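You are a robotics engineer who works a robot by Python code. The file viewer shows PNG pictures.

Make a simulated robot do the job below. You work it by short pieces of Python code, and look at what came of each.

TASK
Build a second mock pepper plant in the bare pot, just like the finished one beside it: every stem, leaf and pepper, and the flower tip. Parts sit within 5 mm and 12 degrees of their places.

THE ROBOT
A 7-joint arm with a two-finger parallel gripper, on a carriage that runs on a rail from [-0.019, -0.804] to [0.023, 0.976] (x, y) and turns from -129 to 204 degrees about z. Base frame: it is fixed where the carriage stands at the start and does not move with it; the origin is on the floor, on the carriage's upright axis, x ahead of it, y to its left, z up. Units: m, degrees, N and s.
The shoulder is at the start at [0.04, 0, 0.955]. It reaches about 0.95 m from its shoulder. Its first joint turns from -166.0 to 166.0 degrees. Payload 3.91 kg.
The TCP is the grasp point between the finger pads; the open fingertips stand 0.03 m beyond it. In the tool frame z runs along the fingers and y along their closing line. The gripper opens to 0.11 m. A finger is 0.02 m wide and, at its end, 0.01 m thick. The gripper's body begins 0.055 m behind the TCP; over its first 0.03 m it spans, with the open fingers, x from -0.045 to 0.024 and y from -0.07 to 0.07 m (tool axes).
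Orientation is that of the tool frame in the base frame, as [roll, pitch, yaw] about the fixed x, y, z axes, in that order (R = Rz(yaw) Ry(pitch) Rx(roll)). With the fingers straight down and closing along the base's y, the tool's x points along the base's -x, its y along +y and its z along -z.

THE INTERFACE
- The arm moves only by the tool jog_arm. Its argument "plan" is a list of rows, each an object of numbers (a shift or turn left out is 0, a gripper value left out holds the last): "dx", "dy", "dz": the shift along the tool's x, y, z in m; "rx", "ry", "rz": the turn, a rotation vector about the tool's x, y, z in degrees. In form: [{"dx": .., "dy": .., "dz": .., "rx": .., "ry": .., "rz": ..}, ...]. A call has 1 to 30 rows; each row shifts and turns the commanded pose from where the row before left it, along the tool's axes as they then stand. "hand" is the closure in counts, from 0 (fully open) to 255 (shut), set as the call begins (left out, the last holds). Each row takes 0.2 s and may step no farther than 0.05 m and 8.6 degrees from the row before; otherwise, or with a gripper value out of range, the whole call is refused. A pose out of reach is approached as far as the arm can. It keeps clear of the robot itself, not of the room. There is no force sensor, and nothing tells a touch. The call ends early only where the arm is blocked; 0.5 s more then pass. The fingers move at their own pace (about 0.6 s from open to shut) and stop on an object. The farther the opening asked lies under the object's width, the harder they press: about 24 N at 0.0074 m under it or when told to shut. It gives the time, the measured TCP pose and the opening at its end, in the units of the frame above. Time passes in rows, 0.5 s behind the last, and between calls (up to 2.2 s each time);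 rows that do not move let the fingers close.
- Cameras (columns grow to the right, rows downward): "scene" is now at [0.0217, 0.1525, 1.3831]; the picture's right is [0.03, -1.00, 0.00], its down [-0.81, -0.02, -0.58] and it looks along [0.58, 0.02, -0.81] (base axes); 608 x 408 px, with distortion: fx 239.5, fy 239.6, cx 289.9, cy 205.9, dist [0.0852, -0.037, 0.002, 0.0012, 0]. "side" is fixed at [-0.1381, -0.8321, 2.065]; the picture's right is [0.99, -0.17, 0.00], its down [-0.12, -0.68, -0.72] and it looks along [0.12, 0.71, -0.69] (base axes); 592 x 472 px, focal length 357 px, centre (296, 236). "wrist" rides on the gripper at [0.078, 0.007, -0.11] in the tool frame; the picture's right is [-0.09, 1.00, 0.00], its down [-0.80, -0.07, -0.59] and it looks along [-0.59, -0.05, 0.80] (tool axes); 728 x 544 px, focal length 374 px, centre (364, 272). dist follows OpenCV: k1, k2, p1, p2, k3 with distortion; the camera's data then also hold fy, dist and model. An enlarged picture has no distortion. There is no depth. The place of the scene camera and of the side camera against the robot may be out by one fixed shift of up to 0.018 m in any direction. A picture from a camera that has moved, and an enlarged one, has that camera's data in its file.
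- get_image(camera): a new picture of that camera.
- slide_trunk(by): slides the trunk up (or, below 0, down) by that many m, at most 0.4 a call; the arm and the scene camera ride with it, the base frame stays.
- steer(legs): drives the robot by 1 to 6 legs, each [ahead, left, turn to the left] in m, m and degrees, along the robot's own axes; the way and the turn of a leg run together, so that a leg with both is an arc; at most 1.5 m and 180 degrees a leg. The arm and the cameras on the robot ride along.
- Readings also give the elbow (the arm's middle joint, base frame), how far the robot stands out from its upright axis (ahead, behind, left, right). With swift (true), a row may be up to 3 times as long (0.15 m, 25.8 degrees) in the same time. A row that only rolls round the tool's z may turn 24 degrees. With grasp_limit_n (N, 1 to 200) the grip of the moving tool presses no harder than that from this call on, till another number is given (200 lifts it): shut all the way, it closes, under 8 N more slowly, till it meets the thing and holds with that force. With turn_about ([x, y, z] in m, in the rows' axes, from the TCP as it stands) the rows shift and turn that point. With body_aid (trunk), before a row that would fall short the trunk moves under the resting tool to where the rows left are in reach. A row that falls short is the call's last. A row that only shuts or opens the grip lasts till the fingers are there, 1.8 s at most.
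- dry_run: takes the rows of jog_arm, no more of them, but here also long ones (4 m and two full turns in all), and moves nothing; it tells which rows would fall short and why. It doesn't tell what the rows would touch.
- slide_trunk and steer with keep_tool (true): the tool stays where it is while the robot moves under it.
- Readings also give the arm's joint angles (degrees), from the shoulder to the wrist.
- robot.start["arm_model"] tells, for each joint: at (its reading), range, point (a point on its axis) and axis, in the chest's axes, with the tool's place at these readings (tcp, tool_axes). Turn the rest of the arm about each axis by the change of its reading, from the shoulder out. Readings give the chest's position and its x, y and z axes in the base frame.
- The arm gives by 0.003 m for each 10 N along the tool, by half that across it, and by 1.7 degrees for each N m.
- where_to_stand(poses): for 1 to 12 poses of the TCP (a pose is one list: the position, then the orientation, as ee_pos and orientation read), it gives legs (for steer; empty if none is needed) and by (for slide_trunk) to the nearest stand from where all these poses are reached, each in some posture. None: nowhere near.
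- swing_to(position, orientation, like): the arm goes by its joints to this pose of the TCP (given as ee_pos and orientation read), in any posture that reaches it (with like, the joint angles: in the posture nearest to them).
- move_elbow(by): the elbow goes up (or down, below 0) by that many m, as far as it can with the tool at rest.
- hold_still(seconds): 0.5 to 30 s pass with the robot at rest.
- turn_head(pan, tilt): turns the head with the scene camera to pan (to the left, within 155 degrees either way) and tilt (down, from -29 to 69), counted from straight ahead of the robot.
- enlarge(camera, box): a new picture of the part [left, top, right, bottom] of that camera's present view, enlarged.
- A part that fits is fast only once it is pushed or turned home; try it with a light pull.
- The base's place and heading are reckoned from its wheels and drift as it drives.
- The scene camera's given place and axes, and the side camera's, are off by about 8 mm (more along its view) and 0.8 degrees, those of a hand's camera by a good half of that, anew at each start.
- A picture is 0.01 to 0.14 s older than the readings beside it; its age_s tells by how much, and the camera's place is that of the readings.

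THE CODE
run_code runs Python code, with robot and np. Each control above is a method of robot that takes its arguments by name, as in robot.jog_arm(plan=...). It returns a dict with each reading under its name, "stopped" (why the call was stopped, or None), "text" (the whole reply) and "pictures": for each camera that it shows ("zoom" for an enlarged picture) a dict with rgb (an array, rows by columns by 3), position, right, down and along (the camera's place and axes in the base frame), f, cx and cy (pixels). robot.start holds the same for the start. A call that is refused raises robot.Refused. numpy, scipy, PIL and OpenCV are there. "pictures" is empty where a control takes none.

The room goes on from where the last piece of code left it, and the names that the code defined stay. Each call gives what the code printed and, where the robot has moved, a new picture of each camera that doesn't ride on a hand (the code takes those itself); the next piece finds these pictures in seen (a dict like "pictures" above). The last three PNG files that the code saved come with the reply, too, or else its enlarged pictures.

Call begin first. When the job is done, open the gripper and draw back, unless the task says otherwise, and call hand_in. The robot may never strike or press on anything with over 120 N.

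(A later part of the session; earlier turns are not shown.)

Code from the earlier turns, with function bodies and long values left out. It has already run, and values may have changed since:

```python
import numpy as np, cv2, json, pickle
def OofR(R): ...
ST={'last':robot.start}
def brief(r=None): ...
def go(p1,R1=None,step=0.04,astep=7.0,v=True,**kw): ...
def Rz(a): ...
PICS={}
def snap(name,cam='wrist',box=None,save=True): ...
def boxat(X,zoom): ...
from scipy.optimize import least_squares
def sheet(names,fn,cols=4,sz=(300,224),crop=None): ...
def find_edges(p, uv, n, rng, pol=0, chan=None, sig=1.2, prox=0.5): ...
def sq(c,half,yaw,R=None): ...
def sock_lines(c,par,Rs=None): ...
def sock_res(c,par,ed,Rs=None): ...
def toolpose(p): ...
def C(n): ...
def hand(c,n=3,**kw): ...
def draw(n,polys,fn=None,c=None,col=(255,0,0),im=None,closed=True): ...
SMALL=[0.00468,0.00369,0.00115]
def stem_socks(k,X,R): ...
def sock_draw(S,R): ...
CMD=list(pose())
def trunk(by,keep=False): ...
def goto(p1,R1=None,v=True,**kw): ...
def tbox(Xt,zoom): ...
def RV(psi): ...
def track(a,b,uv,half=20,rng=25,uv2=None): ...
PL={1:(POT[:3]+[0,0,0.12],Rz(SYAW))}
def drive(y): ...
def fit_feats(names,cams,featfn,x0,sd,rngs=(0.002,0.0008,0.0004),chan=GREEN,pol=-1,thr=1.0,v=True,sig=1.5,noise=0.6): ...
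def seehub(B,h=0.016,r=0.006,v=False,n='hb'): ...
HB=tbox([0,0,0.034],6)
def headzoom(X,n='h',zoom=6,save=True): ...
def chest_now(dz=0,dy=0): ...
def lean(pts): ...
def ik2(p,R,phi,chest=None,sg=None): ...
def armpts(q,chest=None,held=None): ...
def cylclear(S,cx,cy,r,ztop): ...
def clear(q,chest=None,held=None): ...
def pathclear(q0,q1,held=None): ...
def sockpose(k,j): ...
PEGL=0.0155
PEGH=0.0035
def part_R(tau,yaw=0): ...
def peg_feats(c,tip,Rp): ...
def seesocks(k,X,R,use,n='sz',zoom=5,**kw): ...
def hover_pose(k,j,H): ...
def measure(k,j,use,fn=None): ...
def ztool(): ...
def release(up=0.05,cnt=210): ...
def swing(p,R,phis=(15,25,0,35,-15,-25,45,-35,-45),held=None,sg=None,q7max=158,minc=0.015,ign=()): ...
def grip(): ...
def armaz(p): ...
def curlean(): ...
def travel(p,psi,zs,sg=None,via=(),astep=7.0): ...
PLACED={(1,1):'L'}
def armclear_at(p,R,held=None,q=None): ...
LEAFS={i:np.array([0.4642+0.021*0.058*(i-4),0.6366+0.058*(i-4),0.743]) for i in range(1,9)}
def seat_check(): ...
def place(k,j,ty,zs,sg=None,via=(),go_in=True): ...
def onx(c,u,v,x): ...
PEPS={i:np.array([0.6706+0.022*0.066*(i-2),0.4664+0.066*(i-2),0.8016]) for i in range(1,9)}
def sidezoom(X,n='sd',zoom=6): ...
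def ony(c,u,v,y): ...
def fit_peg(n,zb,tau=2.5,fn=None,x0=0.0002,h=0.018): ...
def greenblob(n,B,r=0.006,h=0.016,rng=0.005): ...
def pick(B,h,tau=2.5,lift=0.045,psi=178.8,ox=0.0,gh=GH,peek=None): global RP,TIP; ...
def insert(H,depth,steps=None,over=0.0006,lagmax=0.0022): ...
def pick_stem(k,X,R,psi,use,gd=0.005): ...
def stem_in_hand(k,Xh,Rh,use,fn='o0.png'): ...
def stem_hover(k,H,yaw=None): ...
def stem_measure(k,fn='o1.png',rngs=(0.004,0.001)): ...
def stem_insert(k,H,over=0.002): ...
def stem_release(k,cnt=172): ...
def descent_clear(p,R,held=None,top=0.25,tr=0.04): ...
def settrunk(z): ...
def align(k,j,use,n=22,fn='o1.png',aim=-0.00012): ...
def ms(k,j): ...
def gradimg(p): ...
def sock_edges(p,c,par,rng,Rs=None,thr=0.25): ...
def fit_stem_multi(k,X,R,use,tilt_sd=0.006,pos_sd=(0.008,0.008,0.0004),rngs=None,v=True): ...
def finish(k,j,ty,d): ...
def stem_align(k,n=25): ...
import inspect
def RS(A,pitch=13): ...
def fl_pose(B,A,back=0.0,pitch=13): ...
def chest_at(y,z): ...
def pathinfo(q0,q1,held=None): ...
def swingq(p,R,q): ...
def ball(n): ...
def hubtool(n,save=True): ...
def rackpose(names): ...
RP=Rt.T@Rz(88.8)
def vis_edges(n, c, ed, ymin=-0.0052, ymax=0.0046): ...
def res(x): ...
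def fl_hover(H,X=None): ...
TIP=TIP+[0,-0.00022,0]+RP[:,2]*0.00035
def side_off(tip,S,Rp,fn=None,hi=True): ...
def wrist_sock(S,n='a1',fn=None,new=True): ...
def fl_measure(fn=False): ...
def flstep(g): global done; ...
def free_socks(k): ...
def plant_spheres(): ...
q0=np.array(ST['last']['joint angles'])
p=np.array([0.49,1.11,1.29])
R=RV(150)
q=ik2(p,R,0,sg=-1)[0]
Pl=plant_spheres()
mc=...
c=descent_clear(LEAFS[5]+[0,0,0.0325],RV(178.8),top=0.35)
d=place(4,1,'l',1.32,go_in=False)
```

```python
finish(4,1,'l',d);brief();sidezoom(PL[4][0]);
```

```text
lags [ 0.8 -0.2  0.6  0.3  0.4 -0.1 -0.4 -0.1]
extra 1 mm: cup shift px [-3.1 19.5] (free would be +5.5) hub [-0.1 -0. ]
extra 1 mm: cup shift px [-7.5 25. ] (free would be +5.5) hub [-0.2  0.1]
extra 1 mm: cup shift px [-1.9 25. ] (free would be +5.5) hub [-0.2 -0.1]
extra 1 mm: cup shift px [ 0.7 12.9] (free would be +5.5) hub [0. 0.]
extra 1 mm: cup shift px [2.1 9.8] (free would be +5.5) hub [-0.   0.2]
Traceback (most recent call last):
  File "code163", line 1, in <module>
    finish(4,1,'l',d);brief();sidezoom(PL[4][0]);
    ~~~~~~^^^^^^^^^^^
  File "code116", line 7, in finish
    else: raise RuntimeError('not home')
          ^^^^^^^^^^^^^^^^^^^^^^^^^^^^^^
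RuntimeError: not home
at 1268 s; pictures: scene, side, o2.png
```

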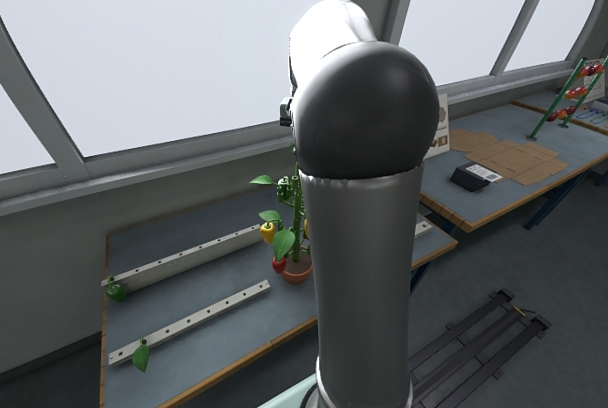

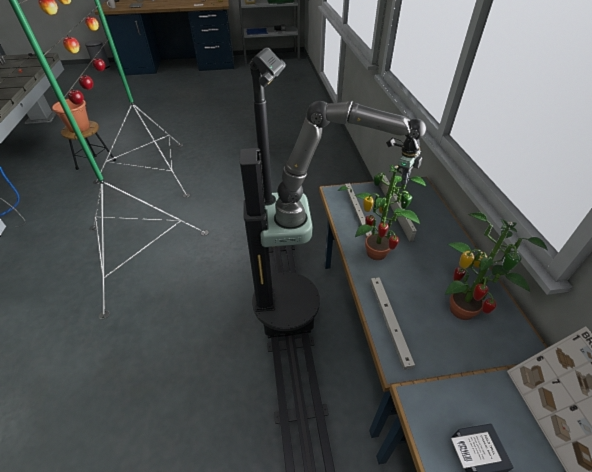

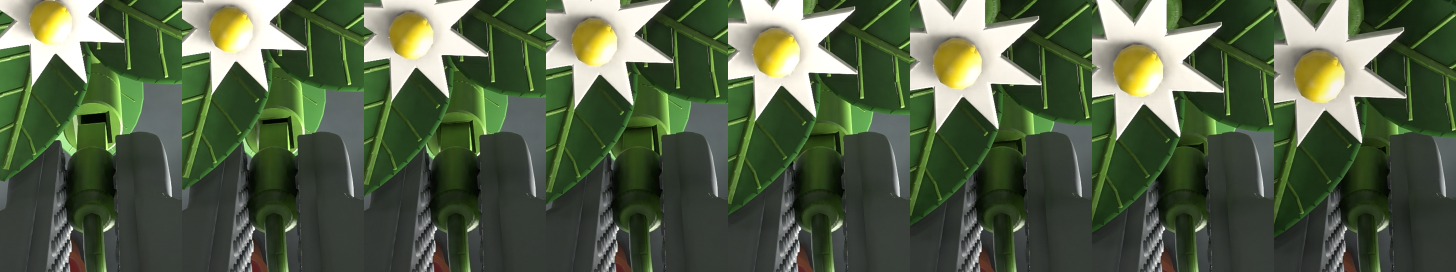

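```python
brief();snap('s0','wrist',tbox([0.02,0,0.05],2.5),False);sidezoom(PL[4][0]+[0,0,-0.02],'sa')
trunk(0.005);brief();snap('s1','wrist',tbox([0.02,0,0.05],2.5),False);sidezoom(PL[4][0]+[0,0,-0.02],'sb')
sheet(['s0','s1'],'o1.png',cols=2,sz=(728,544))
```

```text
t 1267.6 pos [0.5003, 0.2917, 1.2038] ori [179.9, 2.7, 136.6] w 0.0107 q [-9.3, 13.3, -33.1, 86.0, 6.8, 80.2, 15.4] base [0.009, 0.4808, -4.3] chestz 1.0544 elb [0.1712, 0.467, 1.4156]  
t 1268.2 pos [0.4993, 0.2927, 1.2057] ori [179.8, 2.6, 136.5] w 0.0107 q [-9.3, 13.3, -33.0, 85.6, 6.7, 80.7, 15.4] base [0.009, 0.4808, -4.3] chestz 1.0543 elb [0.1712, 0.467, 1.4156]
at 1268 s; pictures: scene, side, sa.png, sb.png, o1.png
```

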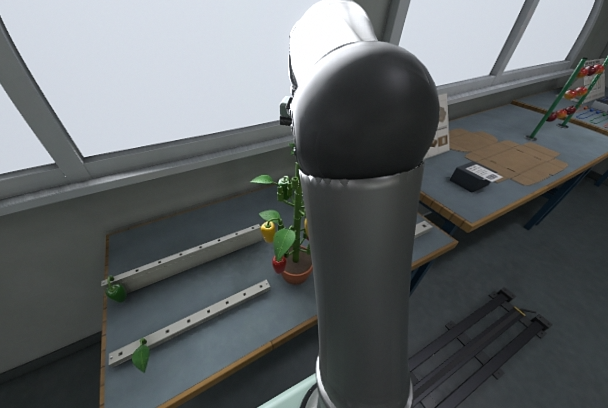

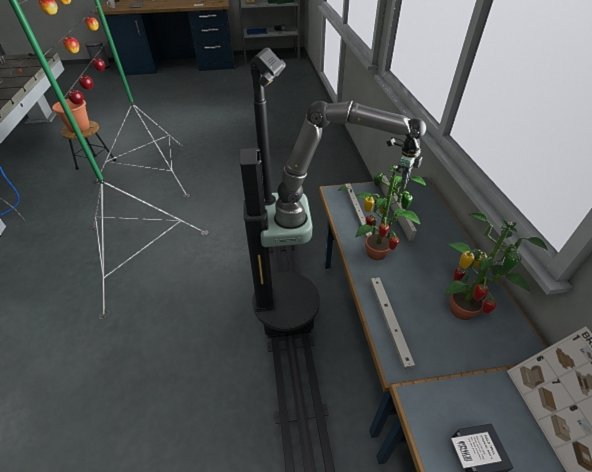

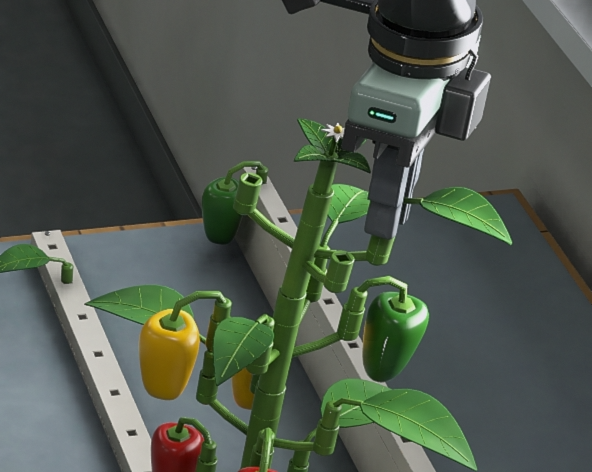

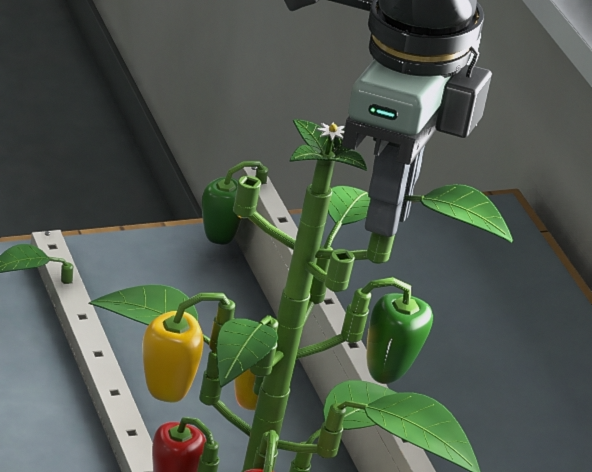

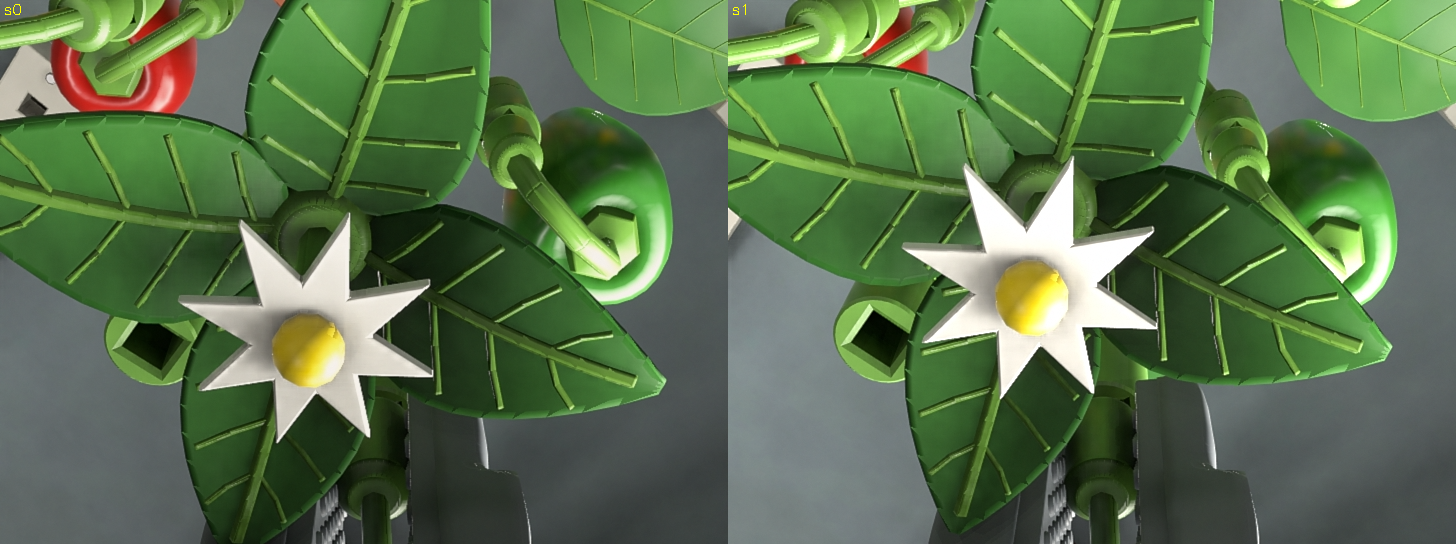

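```python
trunk(0.001);hand(210,n=4,grasp_limit_n=200);snap('s2','wrist',tbox([0.02,0,0.05],2.5),False);sidezoom(PL[4][0]+[0,0,-0.02],'sa')
trunk(0.025);trunk(0.03);PLACED[4,1]='l';brief()
snap('s3','wrist',boxat(sockpose(4,1)[0],4),False);sidezoom(PL[4][0]+[0,0,-0.02],'sb')
sheet(['s2','s3'],'o1.png',cols=2,sz=(728,544))
```

```text
t 1272.0 pos [0.4996, 0.2928, 1.2621] ori [179.8, 2.7, 136.5] w 0.0199 q [-9.0, 13.3, -32.7, 85.9, 6.7, 80.3, 15.5] base [0.009, 0.4808, -4.3] chestz 1.1118 elb [0.1685, 0.465, 1.4721]
at 1272 s; pictures: scene, side, sa.png, sb.png, o1.png
```

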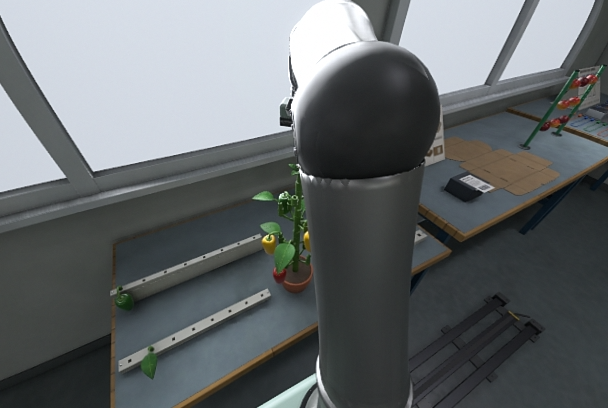

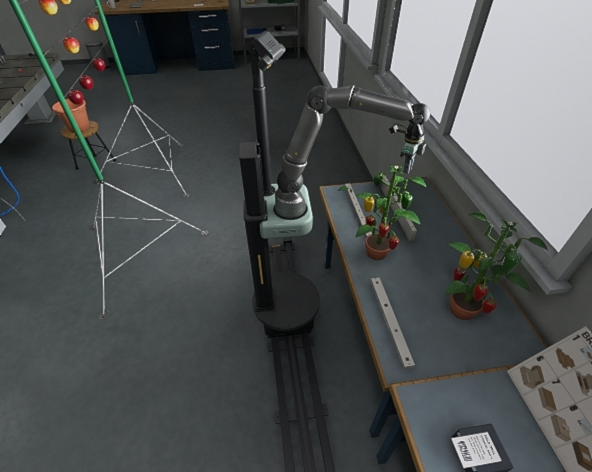

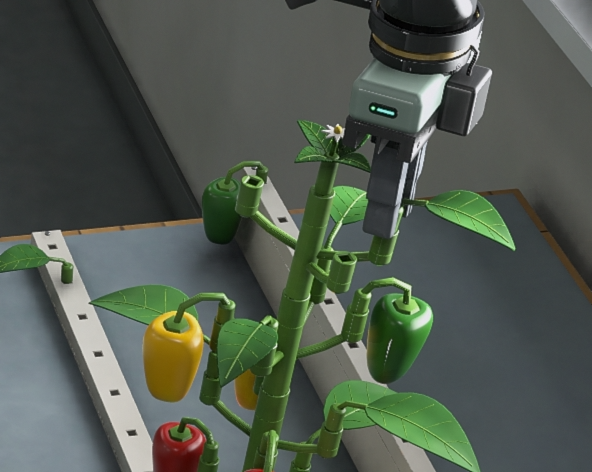

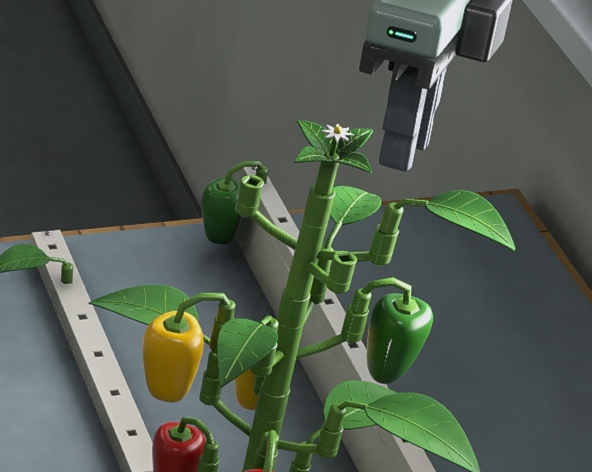

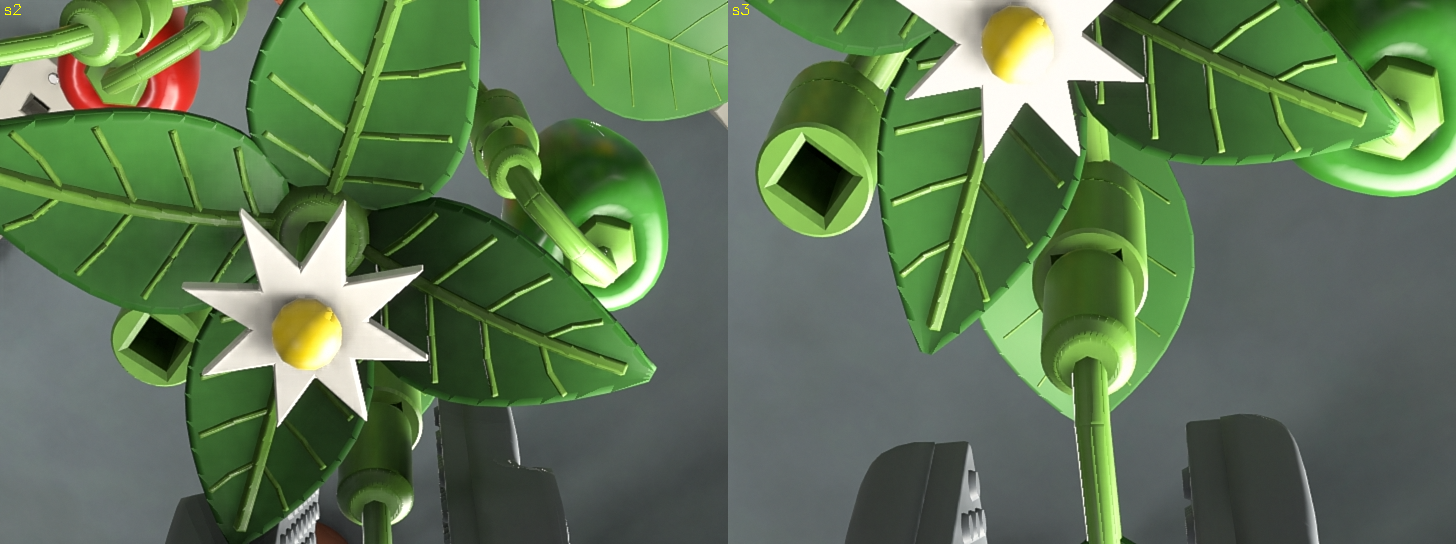

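```python
go(CMD[0]+[0,0,0.05]);settrunk(1.05)
travel(LEAFS[7]+[0,0,0.08],178.8,1.31,sg=-1)
c=descent_clear(LEAFS[7]+[0,0,0.0325],RV(178.8),top=0.35);print(c);assert min(c['arm'],c['hand'])>0.03
pick(LEAFS[7],0.02);brief();print(TIP*1000,OofR(RP))
```

```text
t 1273.6 pos [0.4985, 0.2945, 1.3131] ori [179.8, 2.7, 136.5] w 0.0199 q [-8.3, 13.4, -32.6, 77.7, 6.6, 88.4, 15.8] base [0.009, 0.4808, -4.3] chestz 1.1118 elb [0.1712, 0.4628, 1.4721]  
travel dpsi 222 q [-36.7, 26.6, 12.9, 46.7, -6.1, 107.3, -136.4] lean 8 elb [0.2172, 0.5895, 1.3726]
{'arm': 0.174, 'hand': 0.294, 'fingers': 0.303, 'ik': -0.0}
hub [469.1 810.6 743. ] off [  0.22   0.24 -72.75] sc 30 tries 0 w 0.0179
at grip [ 0.12 -0.33 32.19] zb 32.4
width 0.0106
x [0.5622 0.0272 1.4252] n 15 res 0.34/1.2
t 1295.6 pos [0.4681, 0.81, 0.8207] ori [179.8, -0.1, -1.3] w 0.0106 q [-37.1, 45.3, 8.0, 99.4, -9.9, 36.1, -132.1] base [0.009, 0.4808, -4.3] chestz 1.0551 elb [0.2957, 0.6378, 1.2934]  
[ 0.5622  0.0272 47.8972] [-179.9378   -2.4992  178.5735]
at 1296 s; pictures: scene, side, o0.png
```

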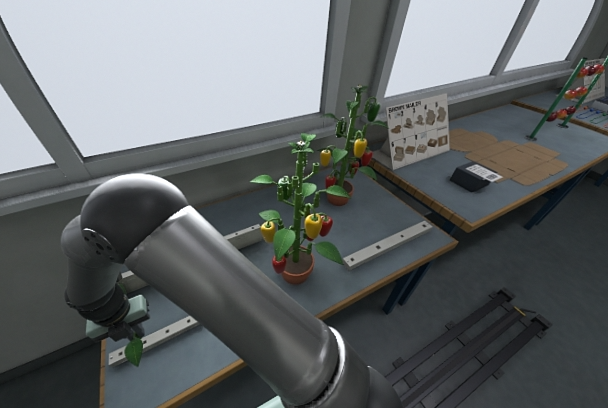

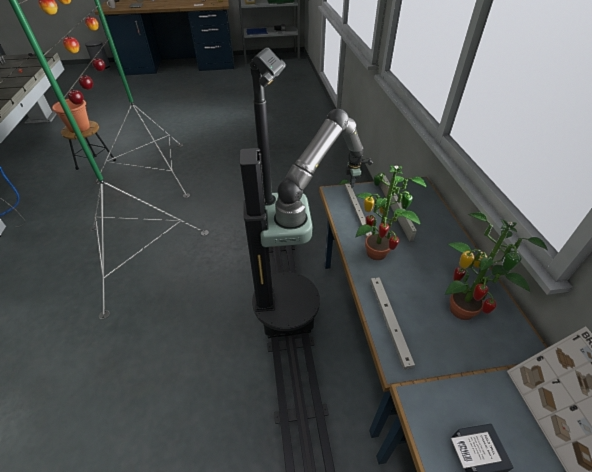

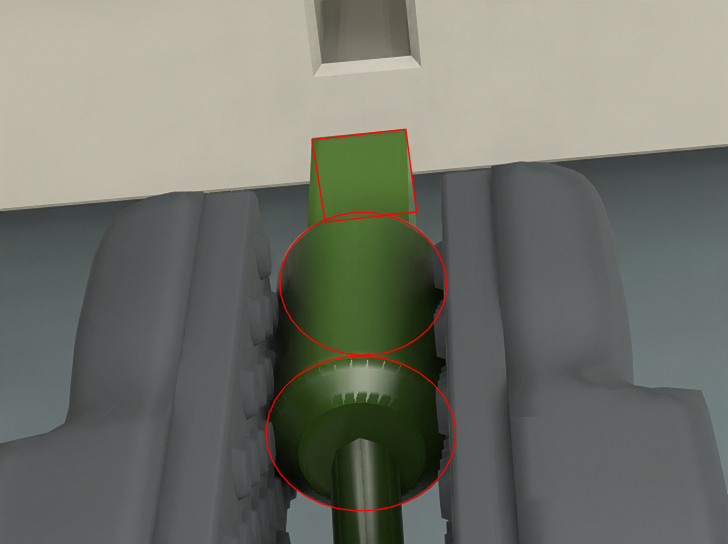

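```python
go(CMD[0]+[0,-0.05,0.15]);trunk(0.04)
S,Rs=sockpose(4,2);p,R=hover_pose(4,2,0.028)
travel(p,OofR(Rs)[2],1.31,-1)
print(descent_clear(p-[0,0,0.04],R,top=0.1))
goto(p,R,step=0.025)
snap('w','wrist',tbox([0.03,0,0.06],1.3));draw('w',sock_draw(stem_socks(4,*PL[4])[2:],PL[4][1]),'w.png')
d,rel,XR,ok=measure(4,2,[2],'o1.png')
```

```text
t 1297.5 pos [0.4708, 0.7595, 0.9715] ori [179.8, -0.1, -1.3] w 0.0106 q [-29.4, 27.4, 11.5, 102.7, -7.0, 50.7, -138.7] base [0.009, 0.4808, -4.3] chestz 1.056 elb [0.2336, 0.5719, 1.3785]  
travel dpsi -42 q [1.6, 0.1, -11.5, 89.3, 0.1, 91.1, -154.6] lean -0 elb [0.0877, 0.4645, 1.4757]
{'arm': 0.056, 'hand': 0.032, 'fingers': 0.0, 'ik': -0.0}
t 1306.7 pos [0.4272, 0.3607, 1.2486] ori [-180.0, 2.0, -44.5] w 0.0106 q [1.8, 0.1, -11.5, 99.4, 0.9, 82.3, -153.2] base [0.009, 0.4808, -4.3] chestz 1.0948 elb [0.0869, 0.4651, 1.4752]  
 fit [2] X [ 465.9  325.1 1186.4] rpy [ -0.37   0.94 -67.98] res 0.46   sock-tip [  2.62  -2.76 -24.89] peg rpy in socket [0.06 1.53 0.05]
at 1307 s; pictures: scene, side, w.png, o1.png
```

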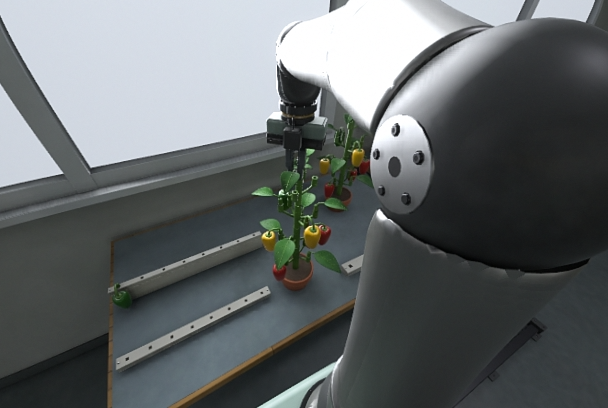

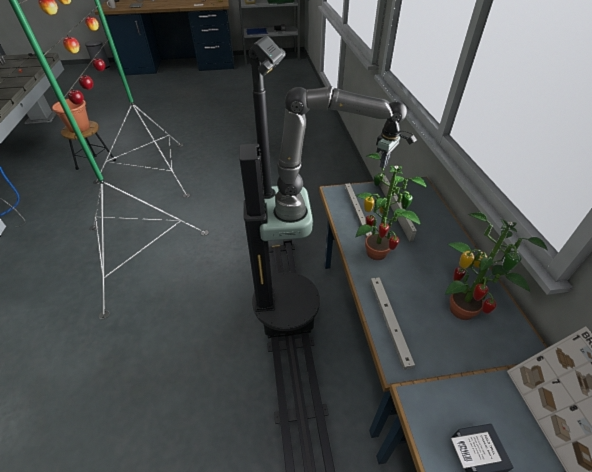

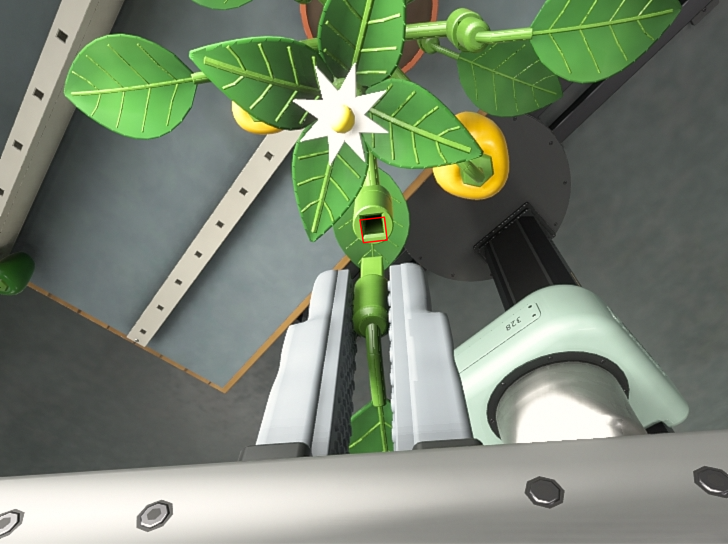

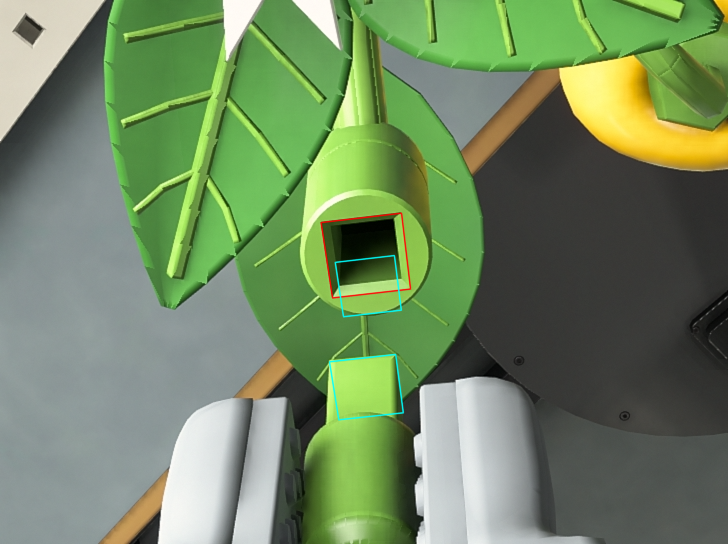

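```python
d,XR=align(4,2,[2],aim=-0.0003)
ok=insert(-d[2],PEGL);brief();print(ok)
snap('s0','wrist',HB);sidezoom(PL[4][0]+[0,0,-0.02],'sa');
```

```text
fit [2] X [ 465.2  324.2 1186.5] rpy [ -0.17   1.13 -68.1 ] res 0.56   sock-tip [  0.41  -0.28 -24.44] peg rpy in socket [0.43 1.09 0.17] | local [ -0.49  -0.08 -24.44] tries 7
lags [ 0.5 -0.9  0.4  0.5  0.6  1.2  0.4 -0.2]
t 1318.8 pos [0.4297, 0.3581, 1.2076] ori [180.0, 2.5, -44.3] w 0.0106 q [1.8, 0.8, -11.9, 99.0, 1.2, 82.5, -153.7] base [0.009, 0.4808, -4.3] chestz 1.0565 elb [0.0931, 0.459, 1.4358]  
True
at 1319 s; pictures: scene, side, o2.png, s0.png, sa.png
```

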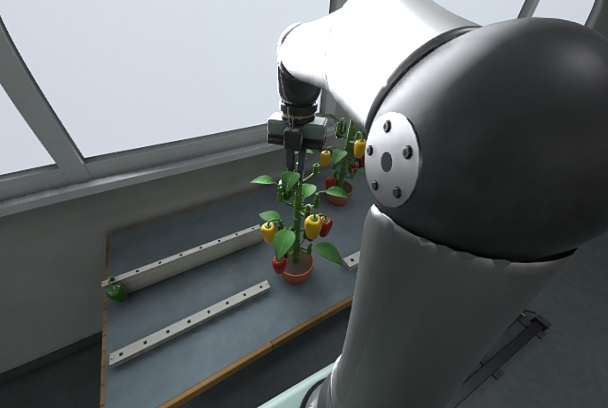

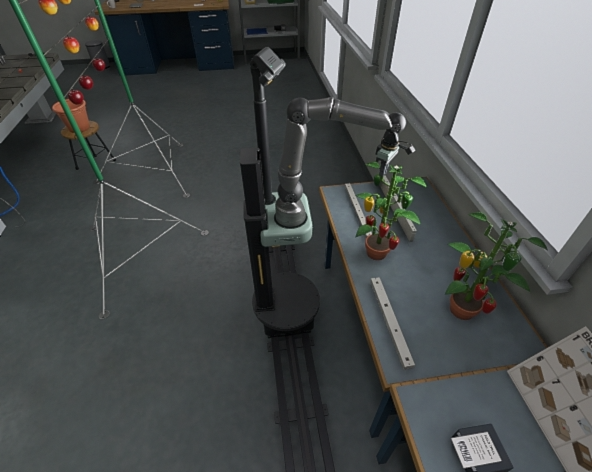

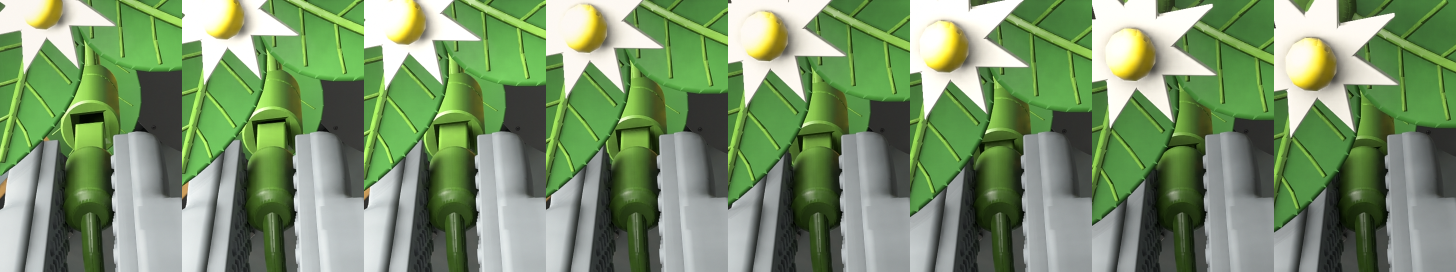

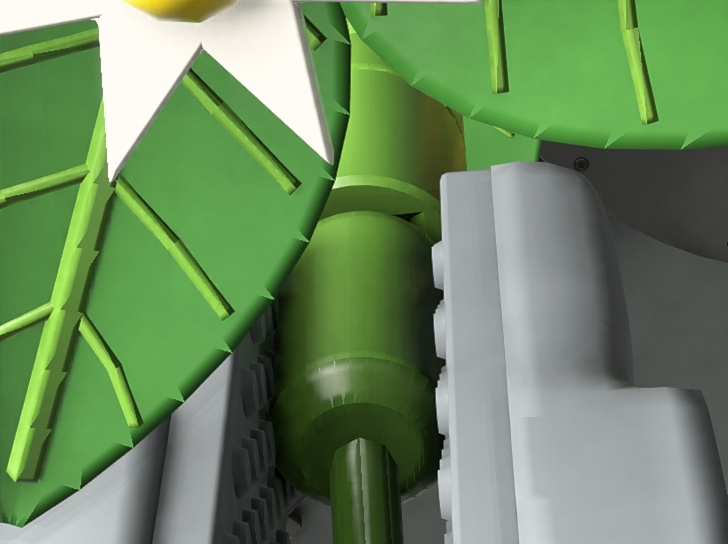

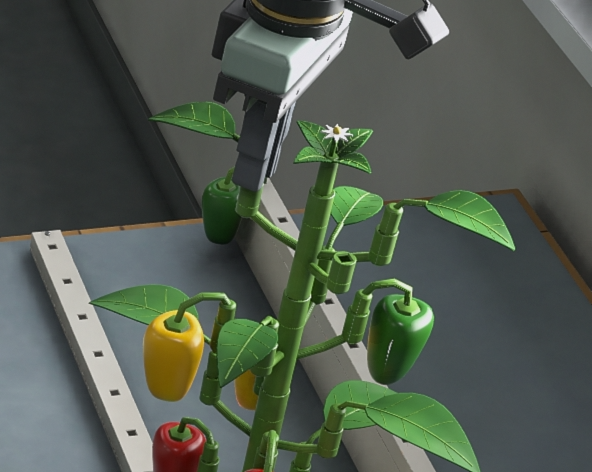

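```python
trunk(-0.0007);snap('s1','wrist',HB,False);print('cup shift',track('s0','s1',(385,190),22)[0].round(1));trunk(0.0005)
hand(210,n=4,grasp_limit_n=200);trunk(0.025);trunk(0.03);PLACED[4,2]='l';brief()
snap('s3','wrist',boxat(sockpose(4,2)[0],4));sidezoom(PL[4][0]+[0,0,-0.02],'sb');
```

```text
cup shift [-0.3  0.1]
t 1323.0 pos [0.4297, 0.357, 1.2613] ori [180.0, 2.5, -44.4] w 0.0198 q [5.1, 0.8, -8.6, 98.7, 1.1, 82.8, -153.6] base [0.009, 0.4808, -4.3] chestz 1.1104 elb [0.0937, 0.465, 1.4886]
at 1323 s; pictures: scene, side, s3.png, sb.png
```

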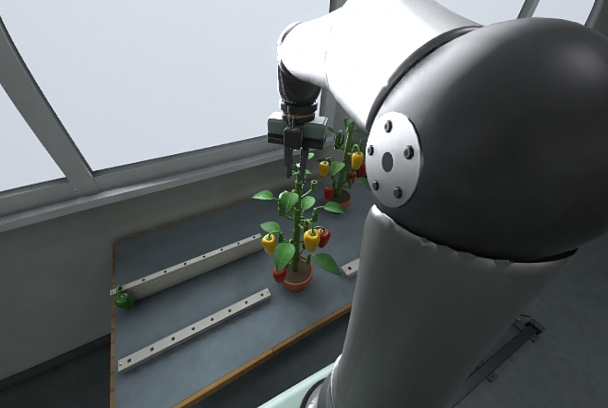

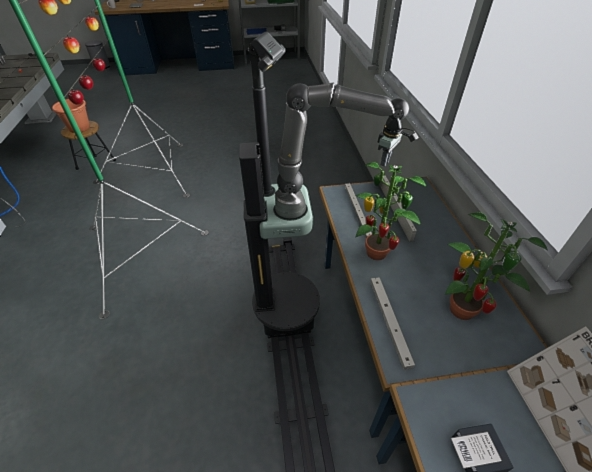

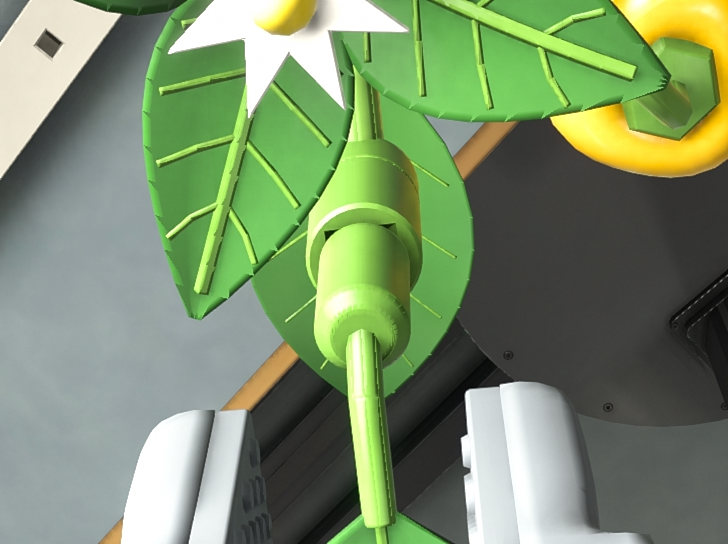

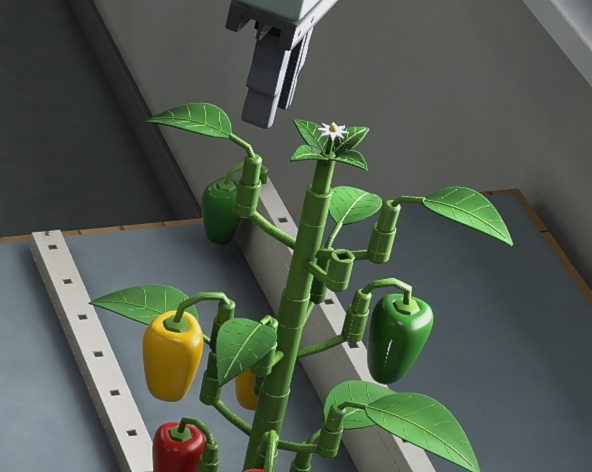

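```python
go(CMD[0]+[0,0,0.05])
travel([0.50,0.62,1.28],165,1.31,sg=-1)
drive(0.62)
go([0.52,0.78,1.15],RV(178.8));settrunk(0.98)
travel(PEPS[8]+[0,0,0.09],178.8,1.0,sg=-1)
c=descent_clear(PEPS[8]+[0,0,0.032],RV(178.8),top=0.1);print(c);assert min(c['arm'],c['hand'])>0.03
pick(PEPS[8],0.016,gh=0.032,lift=0.06);brief();print(TIP*1000,OofR(RP))
```

```text
t 1324.5 pos [0.4292, 0.3595, 1.3119] ori [180.0, 2.5, -44.4] w 0.0198 q [4.9, 0.9, -8.4, 90.7, 1.2, 90.8, -153.1] base [0.009, 0.4808, -4.3] chestz 1.1104 elb [0.0924, 0.4631, 1.4871]  
travel dpsi 29 q [-18.5, 11.4, 4.3, 78.5, -0.6, 90.2, -146.4] lean 1 elb [0.16, 0.5071, 1.4747]
t 1329.5 pos [0.5043, 0.7581, 1.309] ori [-179.8, 0.0, -15.2] w 0.0198 q [-18.5, 11.4, 4.3, 78.4, -0.6, 90.2, -146.4] base [0.0114, 0.6147, -4.3] chestz 1.11 elb [0.1622, 0.6447, 1.475]  
t 1331.6 pos [0.5187, 0.7813, 1.1493] ori [-179.7, 0.0, -1.1] w 0.0198 q [-18.0, 17.4, 7.6, 96.0, -2.2, 66.7, -157.1] base [0.0114, 0.6147, -4.3] chestz 1.11 elb [0.2012, 0.6537, 1.4616]  
travel dpsi -0 q [-23.2, 49.0, 7.6, 46.8, -5.9, 84.4, -154.3] lean 6 elb [0.345, 0.7213, 1.2005]
{'arm': 0.196, 'hand': 0.37, 'fingers': 0.38, 'ik': -0.0}
hub [679.6 862.  801.6] off [  0.06   0.12 -71.4 ] sc 29 tries 1 w 0.0177
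at grip [-0.31  0.04 32.47] zb 32.2
width 0.0109
x [0.6076 0.1    0.5184] n 15 res 0.27/1.2
t 1350.3 pos [0.6789, 0.8619, 0.8931] ori [-179.9, 0.1, -1.4] w 0.0109 q [-23.2, 52.9, 5.4, 59.3, -4.5, 68.2, -154.9] base [0.0114, 0.6147, -4.3] chestz 0.9987 elb [0.3587, 0.7234, 1.1986]  
[ 0.6076  0.1    47.6561] [-179.9774   -2.4999  179.4811]
at 1350 s; pictures: scene, side, o0.png
```

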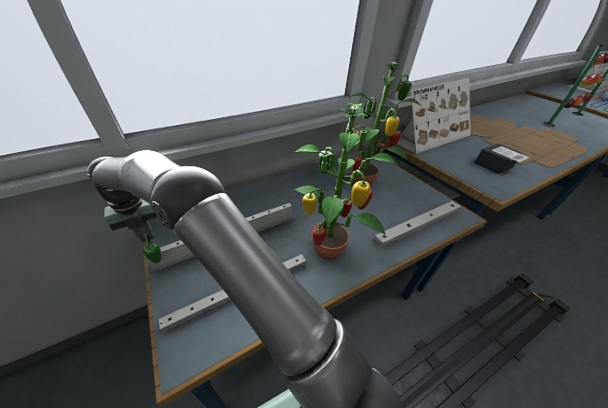

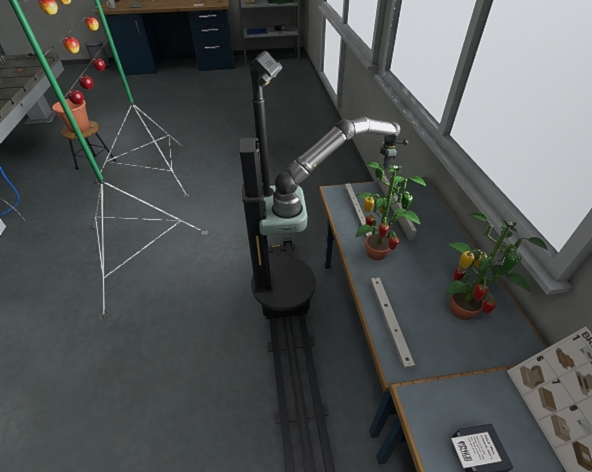

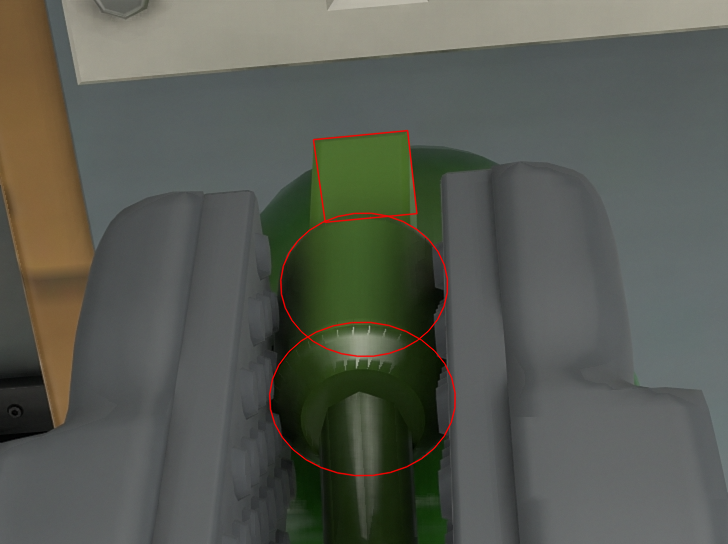

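```python
go(CMD[0]+[-0.03,0,0.10]);go([0.56,0.74,1.10]);trunk(1.115-ST['last']['chest position'][2])
S,Rs=sockpose(4,3);psi=OofR(Rs)[2]
travel([0.51,0.60,1.36],psi,1.36,sg=+1)
snap('pg2','wrist',HB,False);print('peg shift',track('pg','pg2',(360,170),35)[0].round(1))
p,R=hover_pose(4,3,0.06)
travel(p,psi,1.375,sg=+1)
print(descent_clear(p-[0,0,0.075],R,held='pep',top=0.1),armclear_at(p-[0,0,0.06],R,'pep'))
goto(p,R,step=0.025)
snap('w','wrist',tbox([0.02,0,0.08],2));draw('w',sock_draw(stem_socks(4,*PL[4])[3:],PL[4][1]),'w.png');sidezoom(PL[4][0]+[0,0,-0.02],'sb');
```

```text
t 1352.1 pos [0.653, 0.8626, 0.9926] ori [-179.9, 0.2, -1.3] w 0.0109 q [-23.3, 43.8, 6.9, 60.2, -4.7, 76.4, -153.7] base [0.0114, 0.6147, -4.3] chestz 0.9987 elb [0.3254, 0.7163, 1.2481]  
t 1354.2 pos [0.56, 0.7397, 1.1026] ori [-179.9, 0.2, -1.2] w 0.0109 q [-12.5, 19.4, 7.6, 82.6, -2.4, 78.3, -162.8] base [0.0114, 0.6147, -4.3] chestz 0.9987 elb [0.2155, 0.6438, 1.3425]  
travel dpsi -267 q [-28.4, 11.3, -32.3, 73.5, 6.1, 97.0, 80.6] lean -8 elb [0.1581, 0.6386, 1.4861]
peg shift [-4.7  2.8]
travel dpsi -0 q [14.9, 28.2, -39.2, 48.9, 18.3, 107.7, 38.8] lean -23 elb [0.2437, 0.5213, 1.4368]
{'arm': 0.045, 'hand': 0.024, 'fingers': 0.004, 'ik': -0.0} {'arm': 0.059, 'hand': 0.014, 'rest': -0.005, 'ik': 0.0}
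t 1372.6 pos [0.467, 0.2781, 1.2742] ori [179.9, 1.7, 91.4] w 0.0109 q [6.1, 24.4, -42.5, 72.9, 15.1, 87.2, 38.0] base [0.0114, 0.6147, -4.3] chestz 1.1169 elb [0.23, 0.553, 1.4516]
at 1373 s; pictures: scene, side, w.png, sb.png
```

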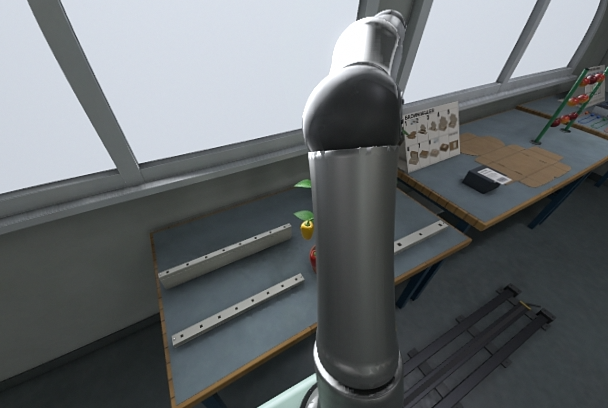

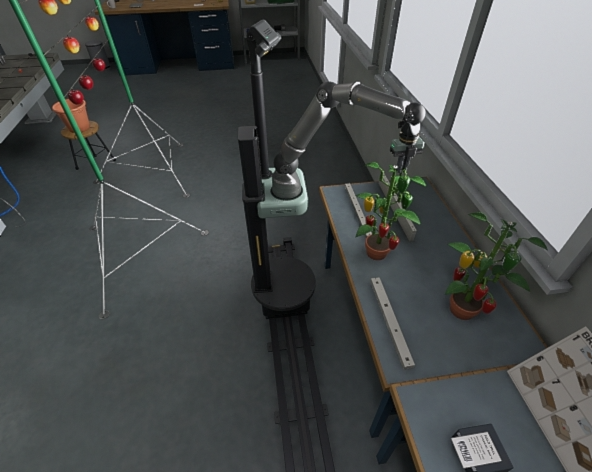

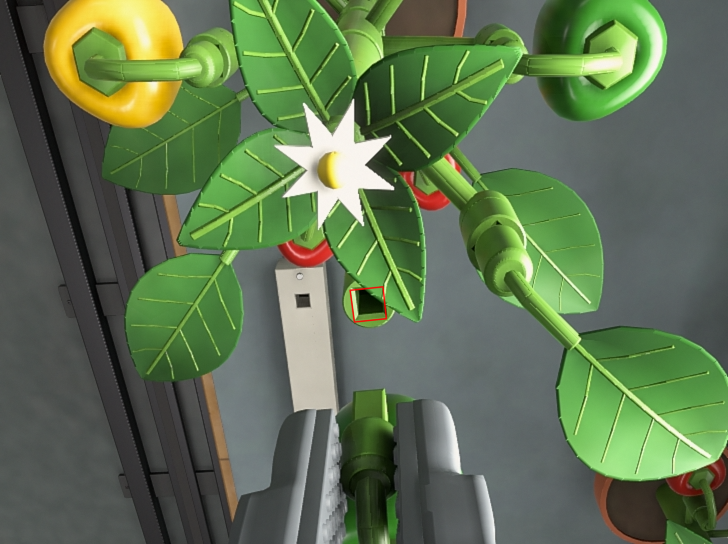

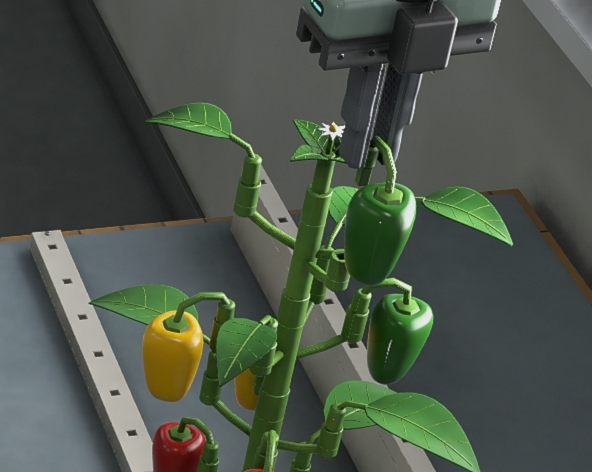

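```python
snap('pg2','wrist',HB,False);T2,R2=fit_peg('pg2',TIP[2]-PEGL,2.5,'o0.png',-0.0001,0.014);print(T2*1000,TIP*1000,OofR(R2))
snap('c','wrist',boxat(S+[0,0,0.01],6))
```

```text
x [0.6161 0.1036 0.675 ] n 15 res 0.33/1.1
[ 0.6161  0.1036 47.6561] [ 0.6076  0.1    47.6561] [-179.9705   -2.4998  179.3243]
at 1373 s; pictures: o0.png, c.png
```

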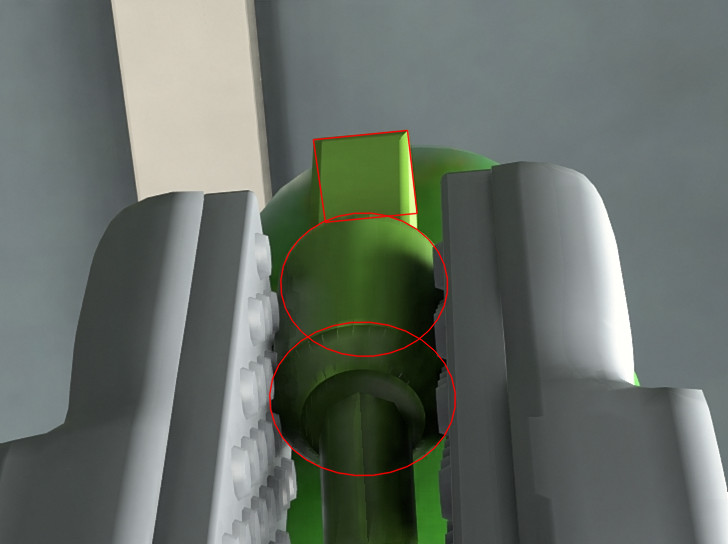

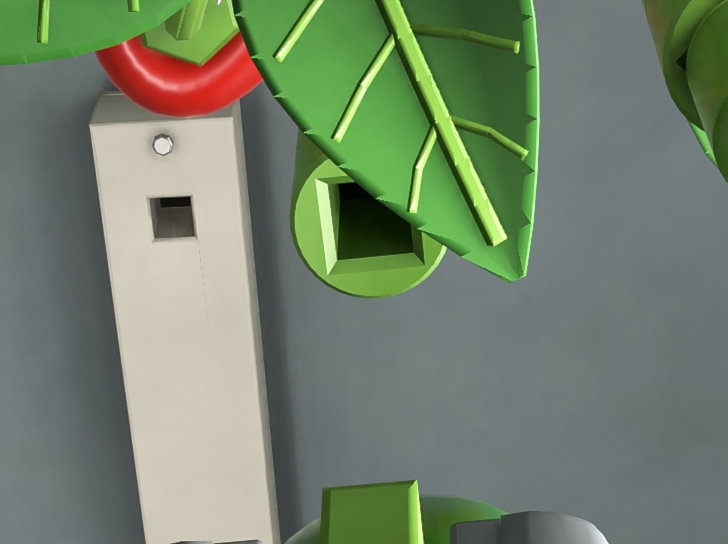

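```python
S3=[S.copy()]
def cup3(fn=None,first=None):
    snap('c','wrist',boxat(S3[0]+[0,0,0.01],6),False);p=PICS['c'];c=C('c');par=np.r_[S3[0],psi,SMALL]
    # coarse: the cup's rim against the grey table
    th=np.radians(np.linspace(-100,25,14))+np.radians(psi);o=np.c_[np.cos(th),np.sin(th),0*th]
    fr=lambda c,x:(np.r_[x[:2],par[2]-0.0006]+o*x[2],np.cross([0,0,1],o),o)
    x,E=fit_feats(['c'],[c],fr,[par[0],par[1],0.0072],[.004,.004,.0006],rngs=(0.004,0.001),v=False)
    par[:2]=x[:2];rim=x
    for rg in(4,3):
        O,I,nO,nI,gap=sock_lines(c,par);mid=(O+np.roll(O,-1,0))/2;il=mid[:,0].argmin();ib=mid[:,1].argmax();ed=[]
        for i in(il,ib):
            for w,Pg,n in((1,I,nI),(0,O,nO)):
                a,b=Pg[i],Pg[(i+1)%4]
                if i==il and a[1]<b[1]: a,b=b,a
                if i==ib and a[0]>b[0]: a,b=b,a
                uv=a+(b-a)*np.linspace(0.12,0.7,5)[:,None]
                e,st=find_edges(p,uv,np.tile(n[i],(5,1)),rg+1,1 if w else 0,sig=1.0)
                if (st>1.2).sum()>=3: ed.append((w,i,e[st>1.2]))
        def res(x): q=par.copy();q[:2]+=x[:2];q[3]=psi+x[2];return np.r_[sock_res(c,q,ed),x[2]/1.0]
        s=least_squares(res,np.zeros(3),x_scale=[.001,.001,1],loss='soft_l1');par[:2]+=s.x[:2];par[3]=psi+s.x[2]
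    t,Rt=toolpose(p);tip=t+Rt@TIP;d=par[:3]-tip;Rs=Rz(par[3]);rel=OofR(Rs.T@Rt@RP)
    print('S',(par[:3]*1000).round(1),'yaw %.1f'%par[3],'rim',((rim-np.r_[par[:2],0])*1000).round(2),'edges',len(ed),'res %.2f'%np.median(abs(s.fun)),'local',(Rs.T@d*1000).round(2),'rel',rel.round(2))
    if fn:
        im=draw('c',sock_draw([par],np.eye(3)));draw('c',[sq(np.r_[tip[:2],par[2]],PEGH,0,Rt@RP),sq(tip,PEGH,0,Rt@RP)],fn,col=(0,255,255),im=im)
    S3[0]=par[:3];return d,rel,len(ed)
cup3('o1.png');trunk(-0.015);cup3('o2.png')
```

```text
S [ 466.1  277.4 1166.1] yaw -88.2 rim [ 0.21 -0.07  7.61] edges 4 res 0.16 local [ -0.38  -0.81 -60.05] rel [0.09 0.72 0.1 ]
S [ 466.6  278.  1166.1] yaw -88.1 rim [ 0.22 -0.07  7.57] edges 4 res 0.20 local [ -0.47  -0.72 -45.34] rel [0.1  0.77 0.09]
at 1373 s; pictures: scene, side, o1.png, o2.png
```

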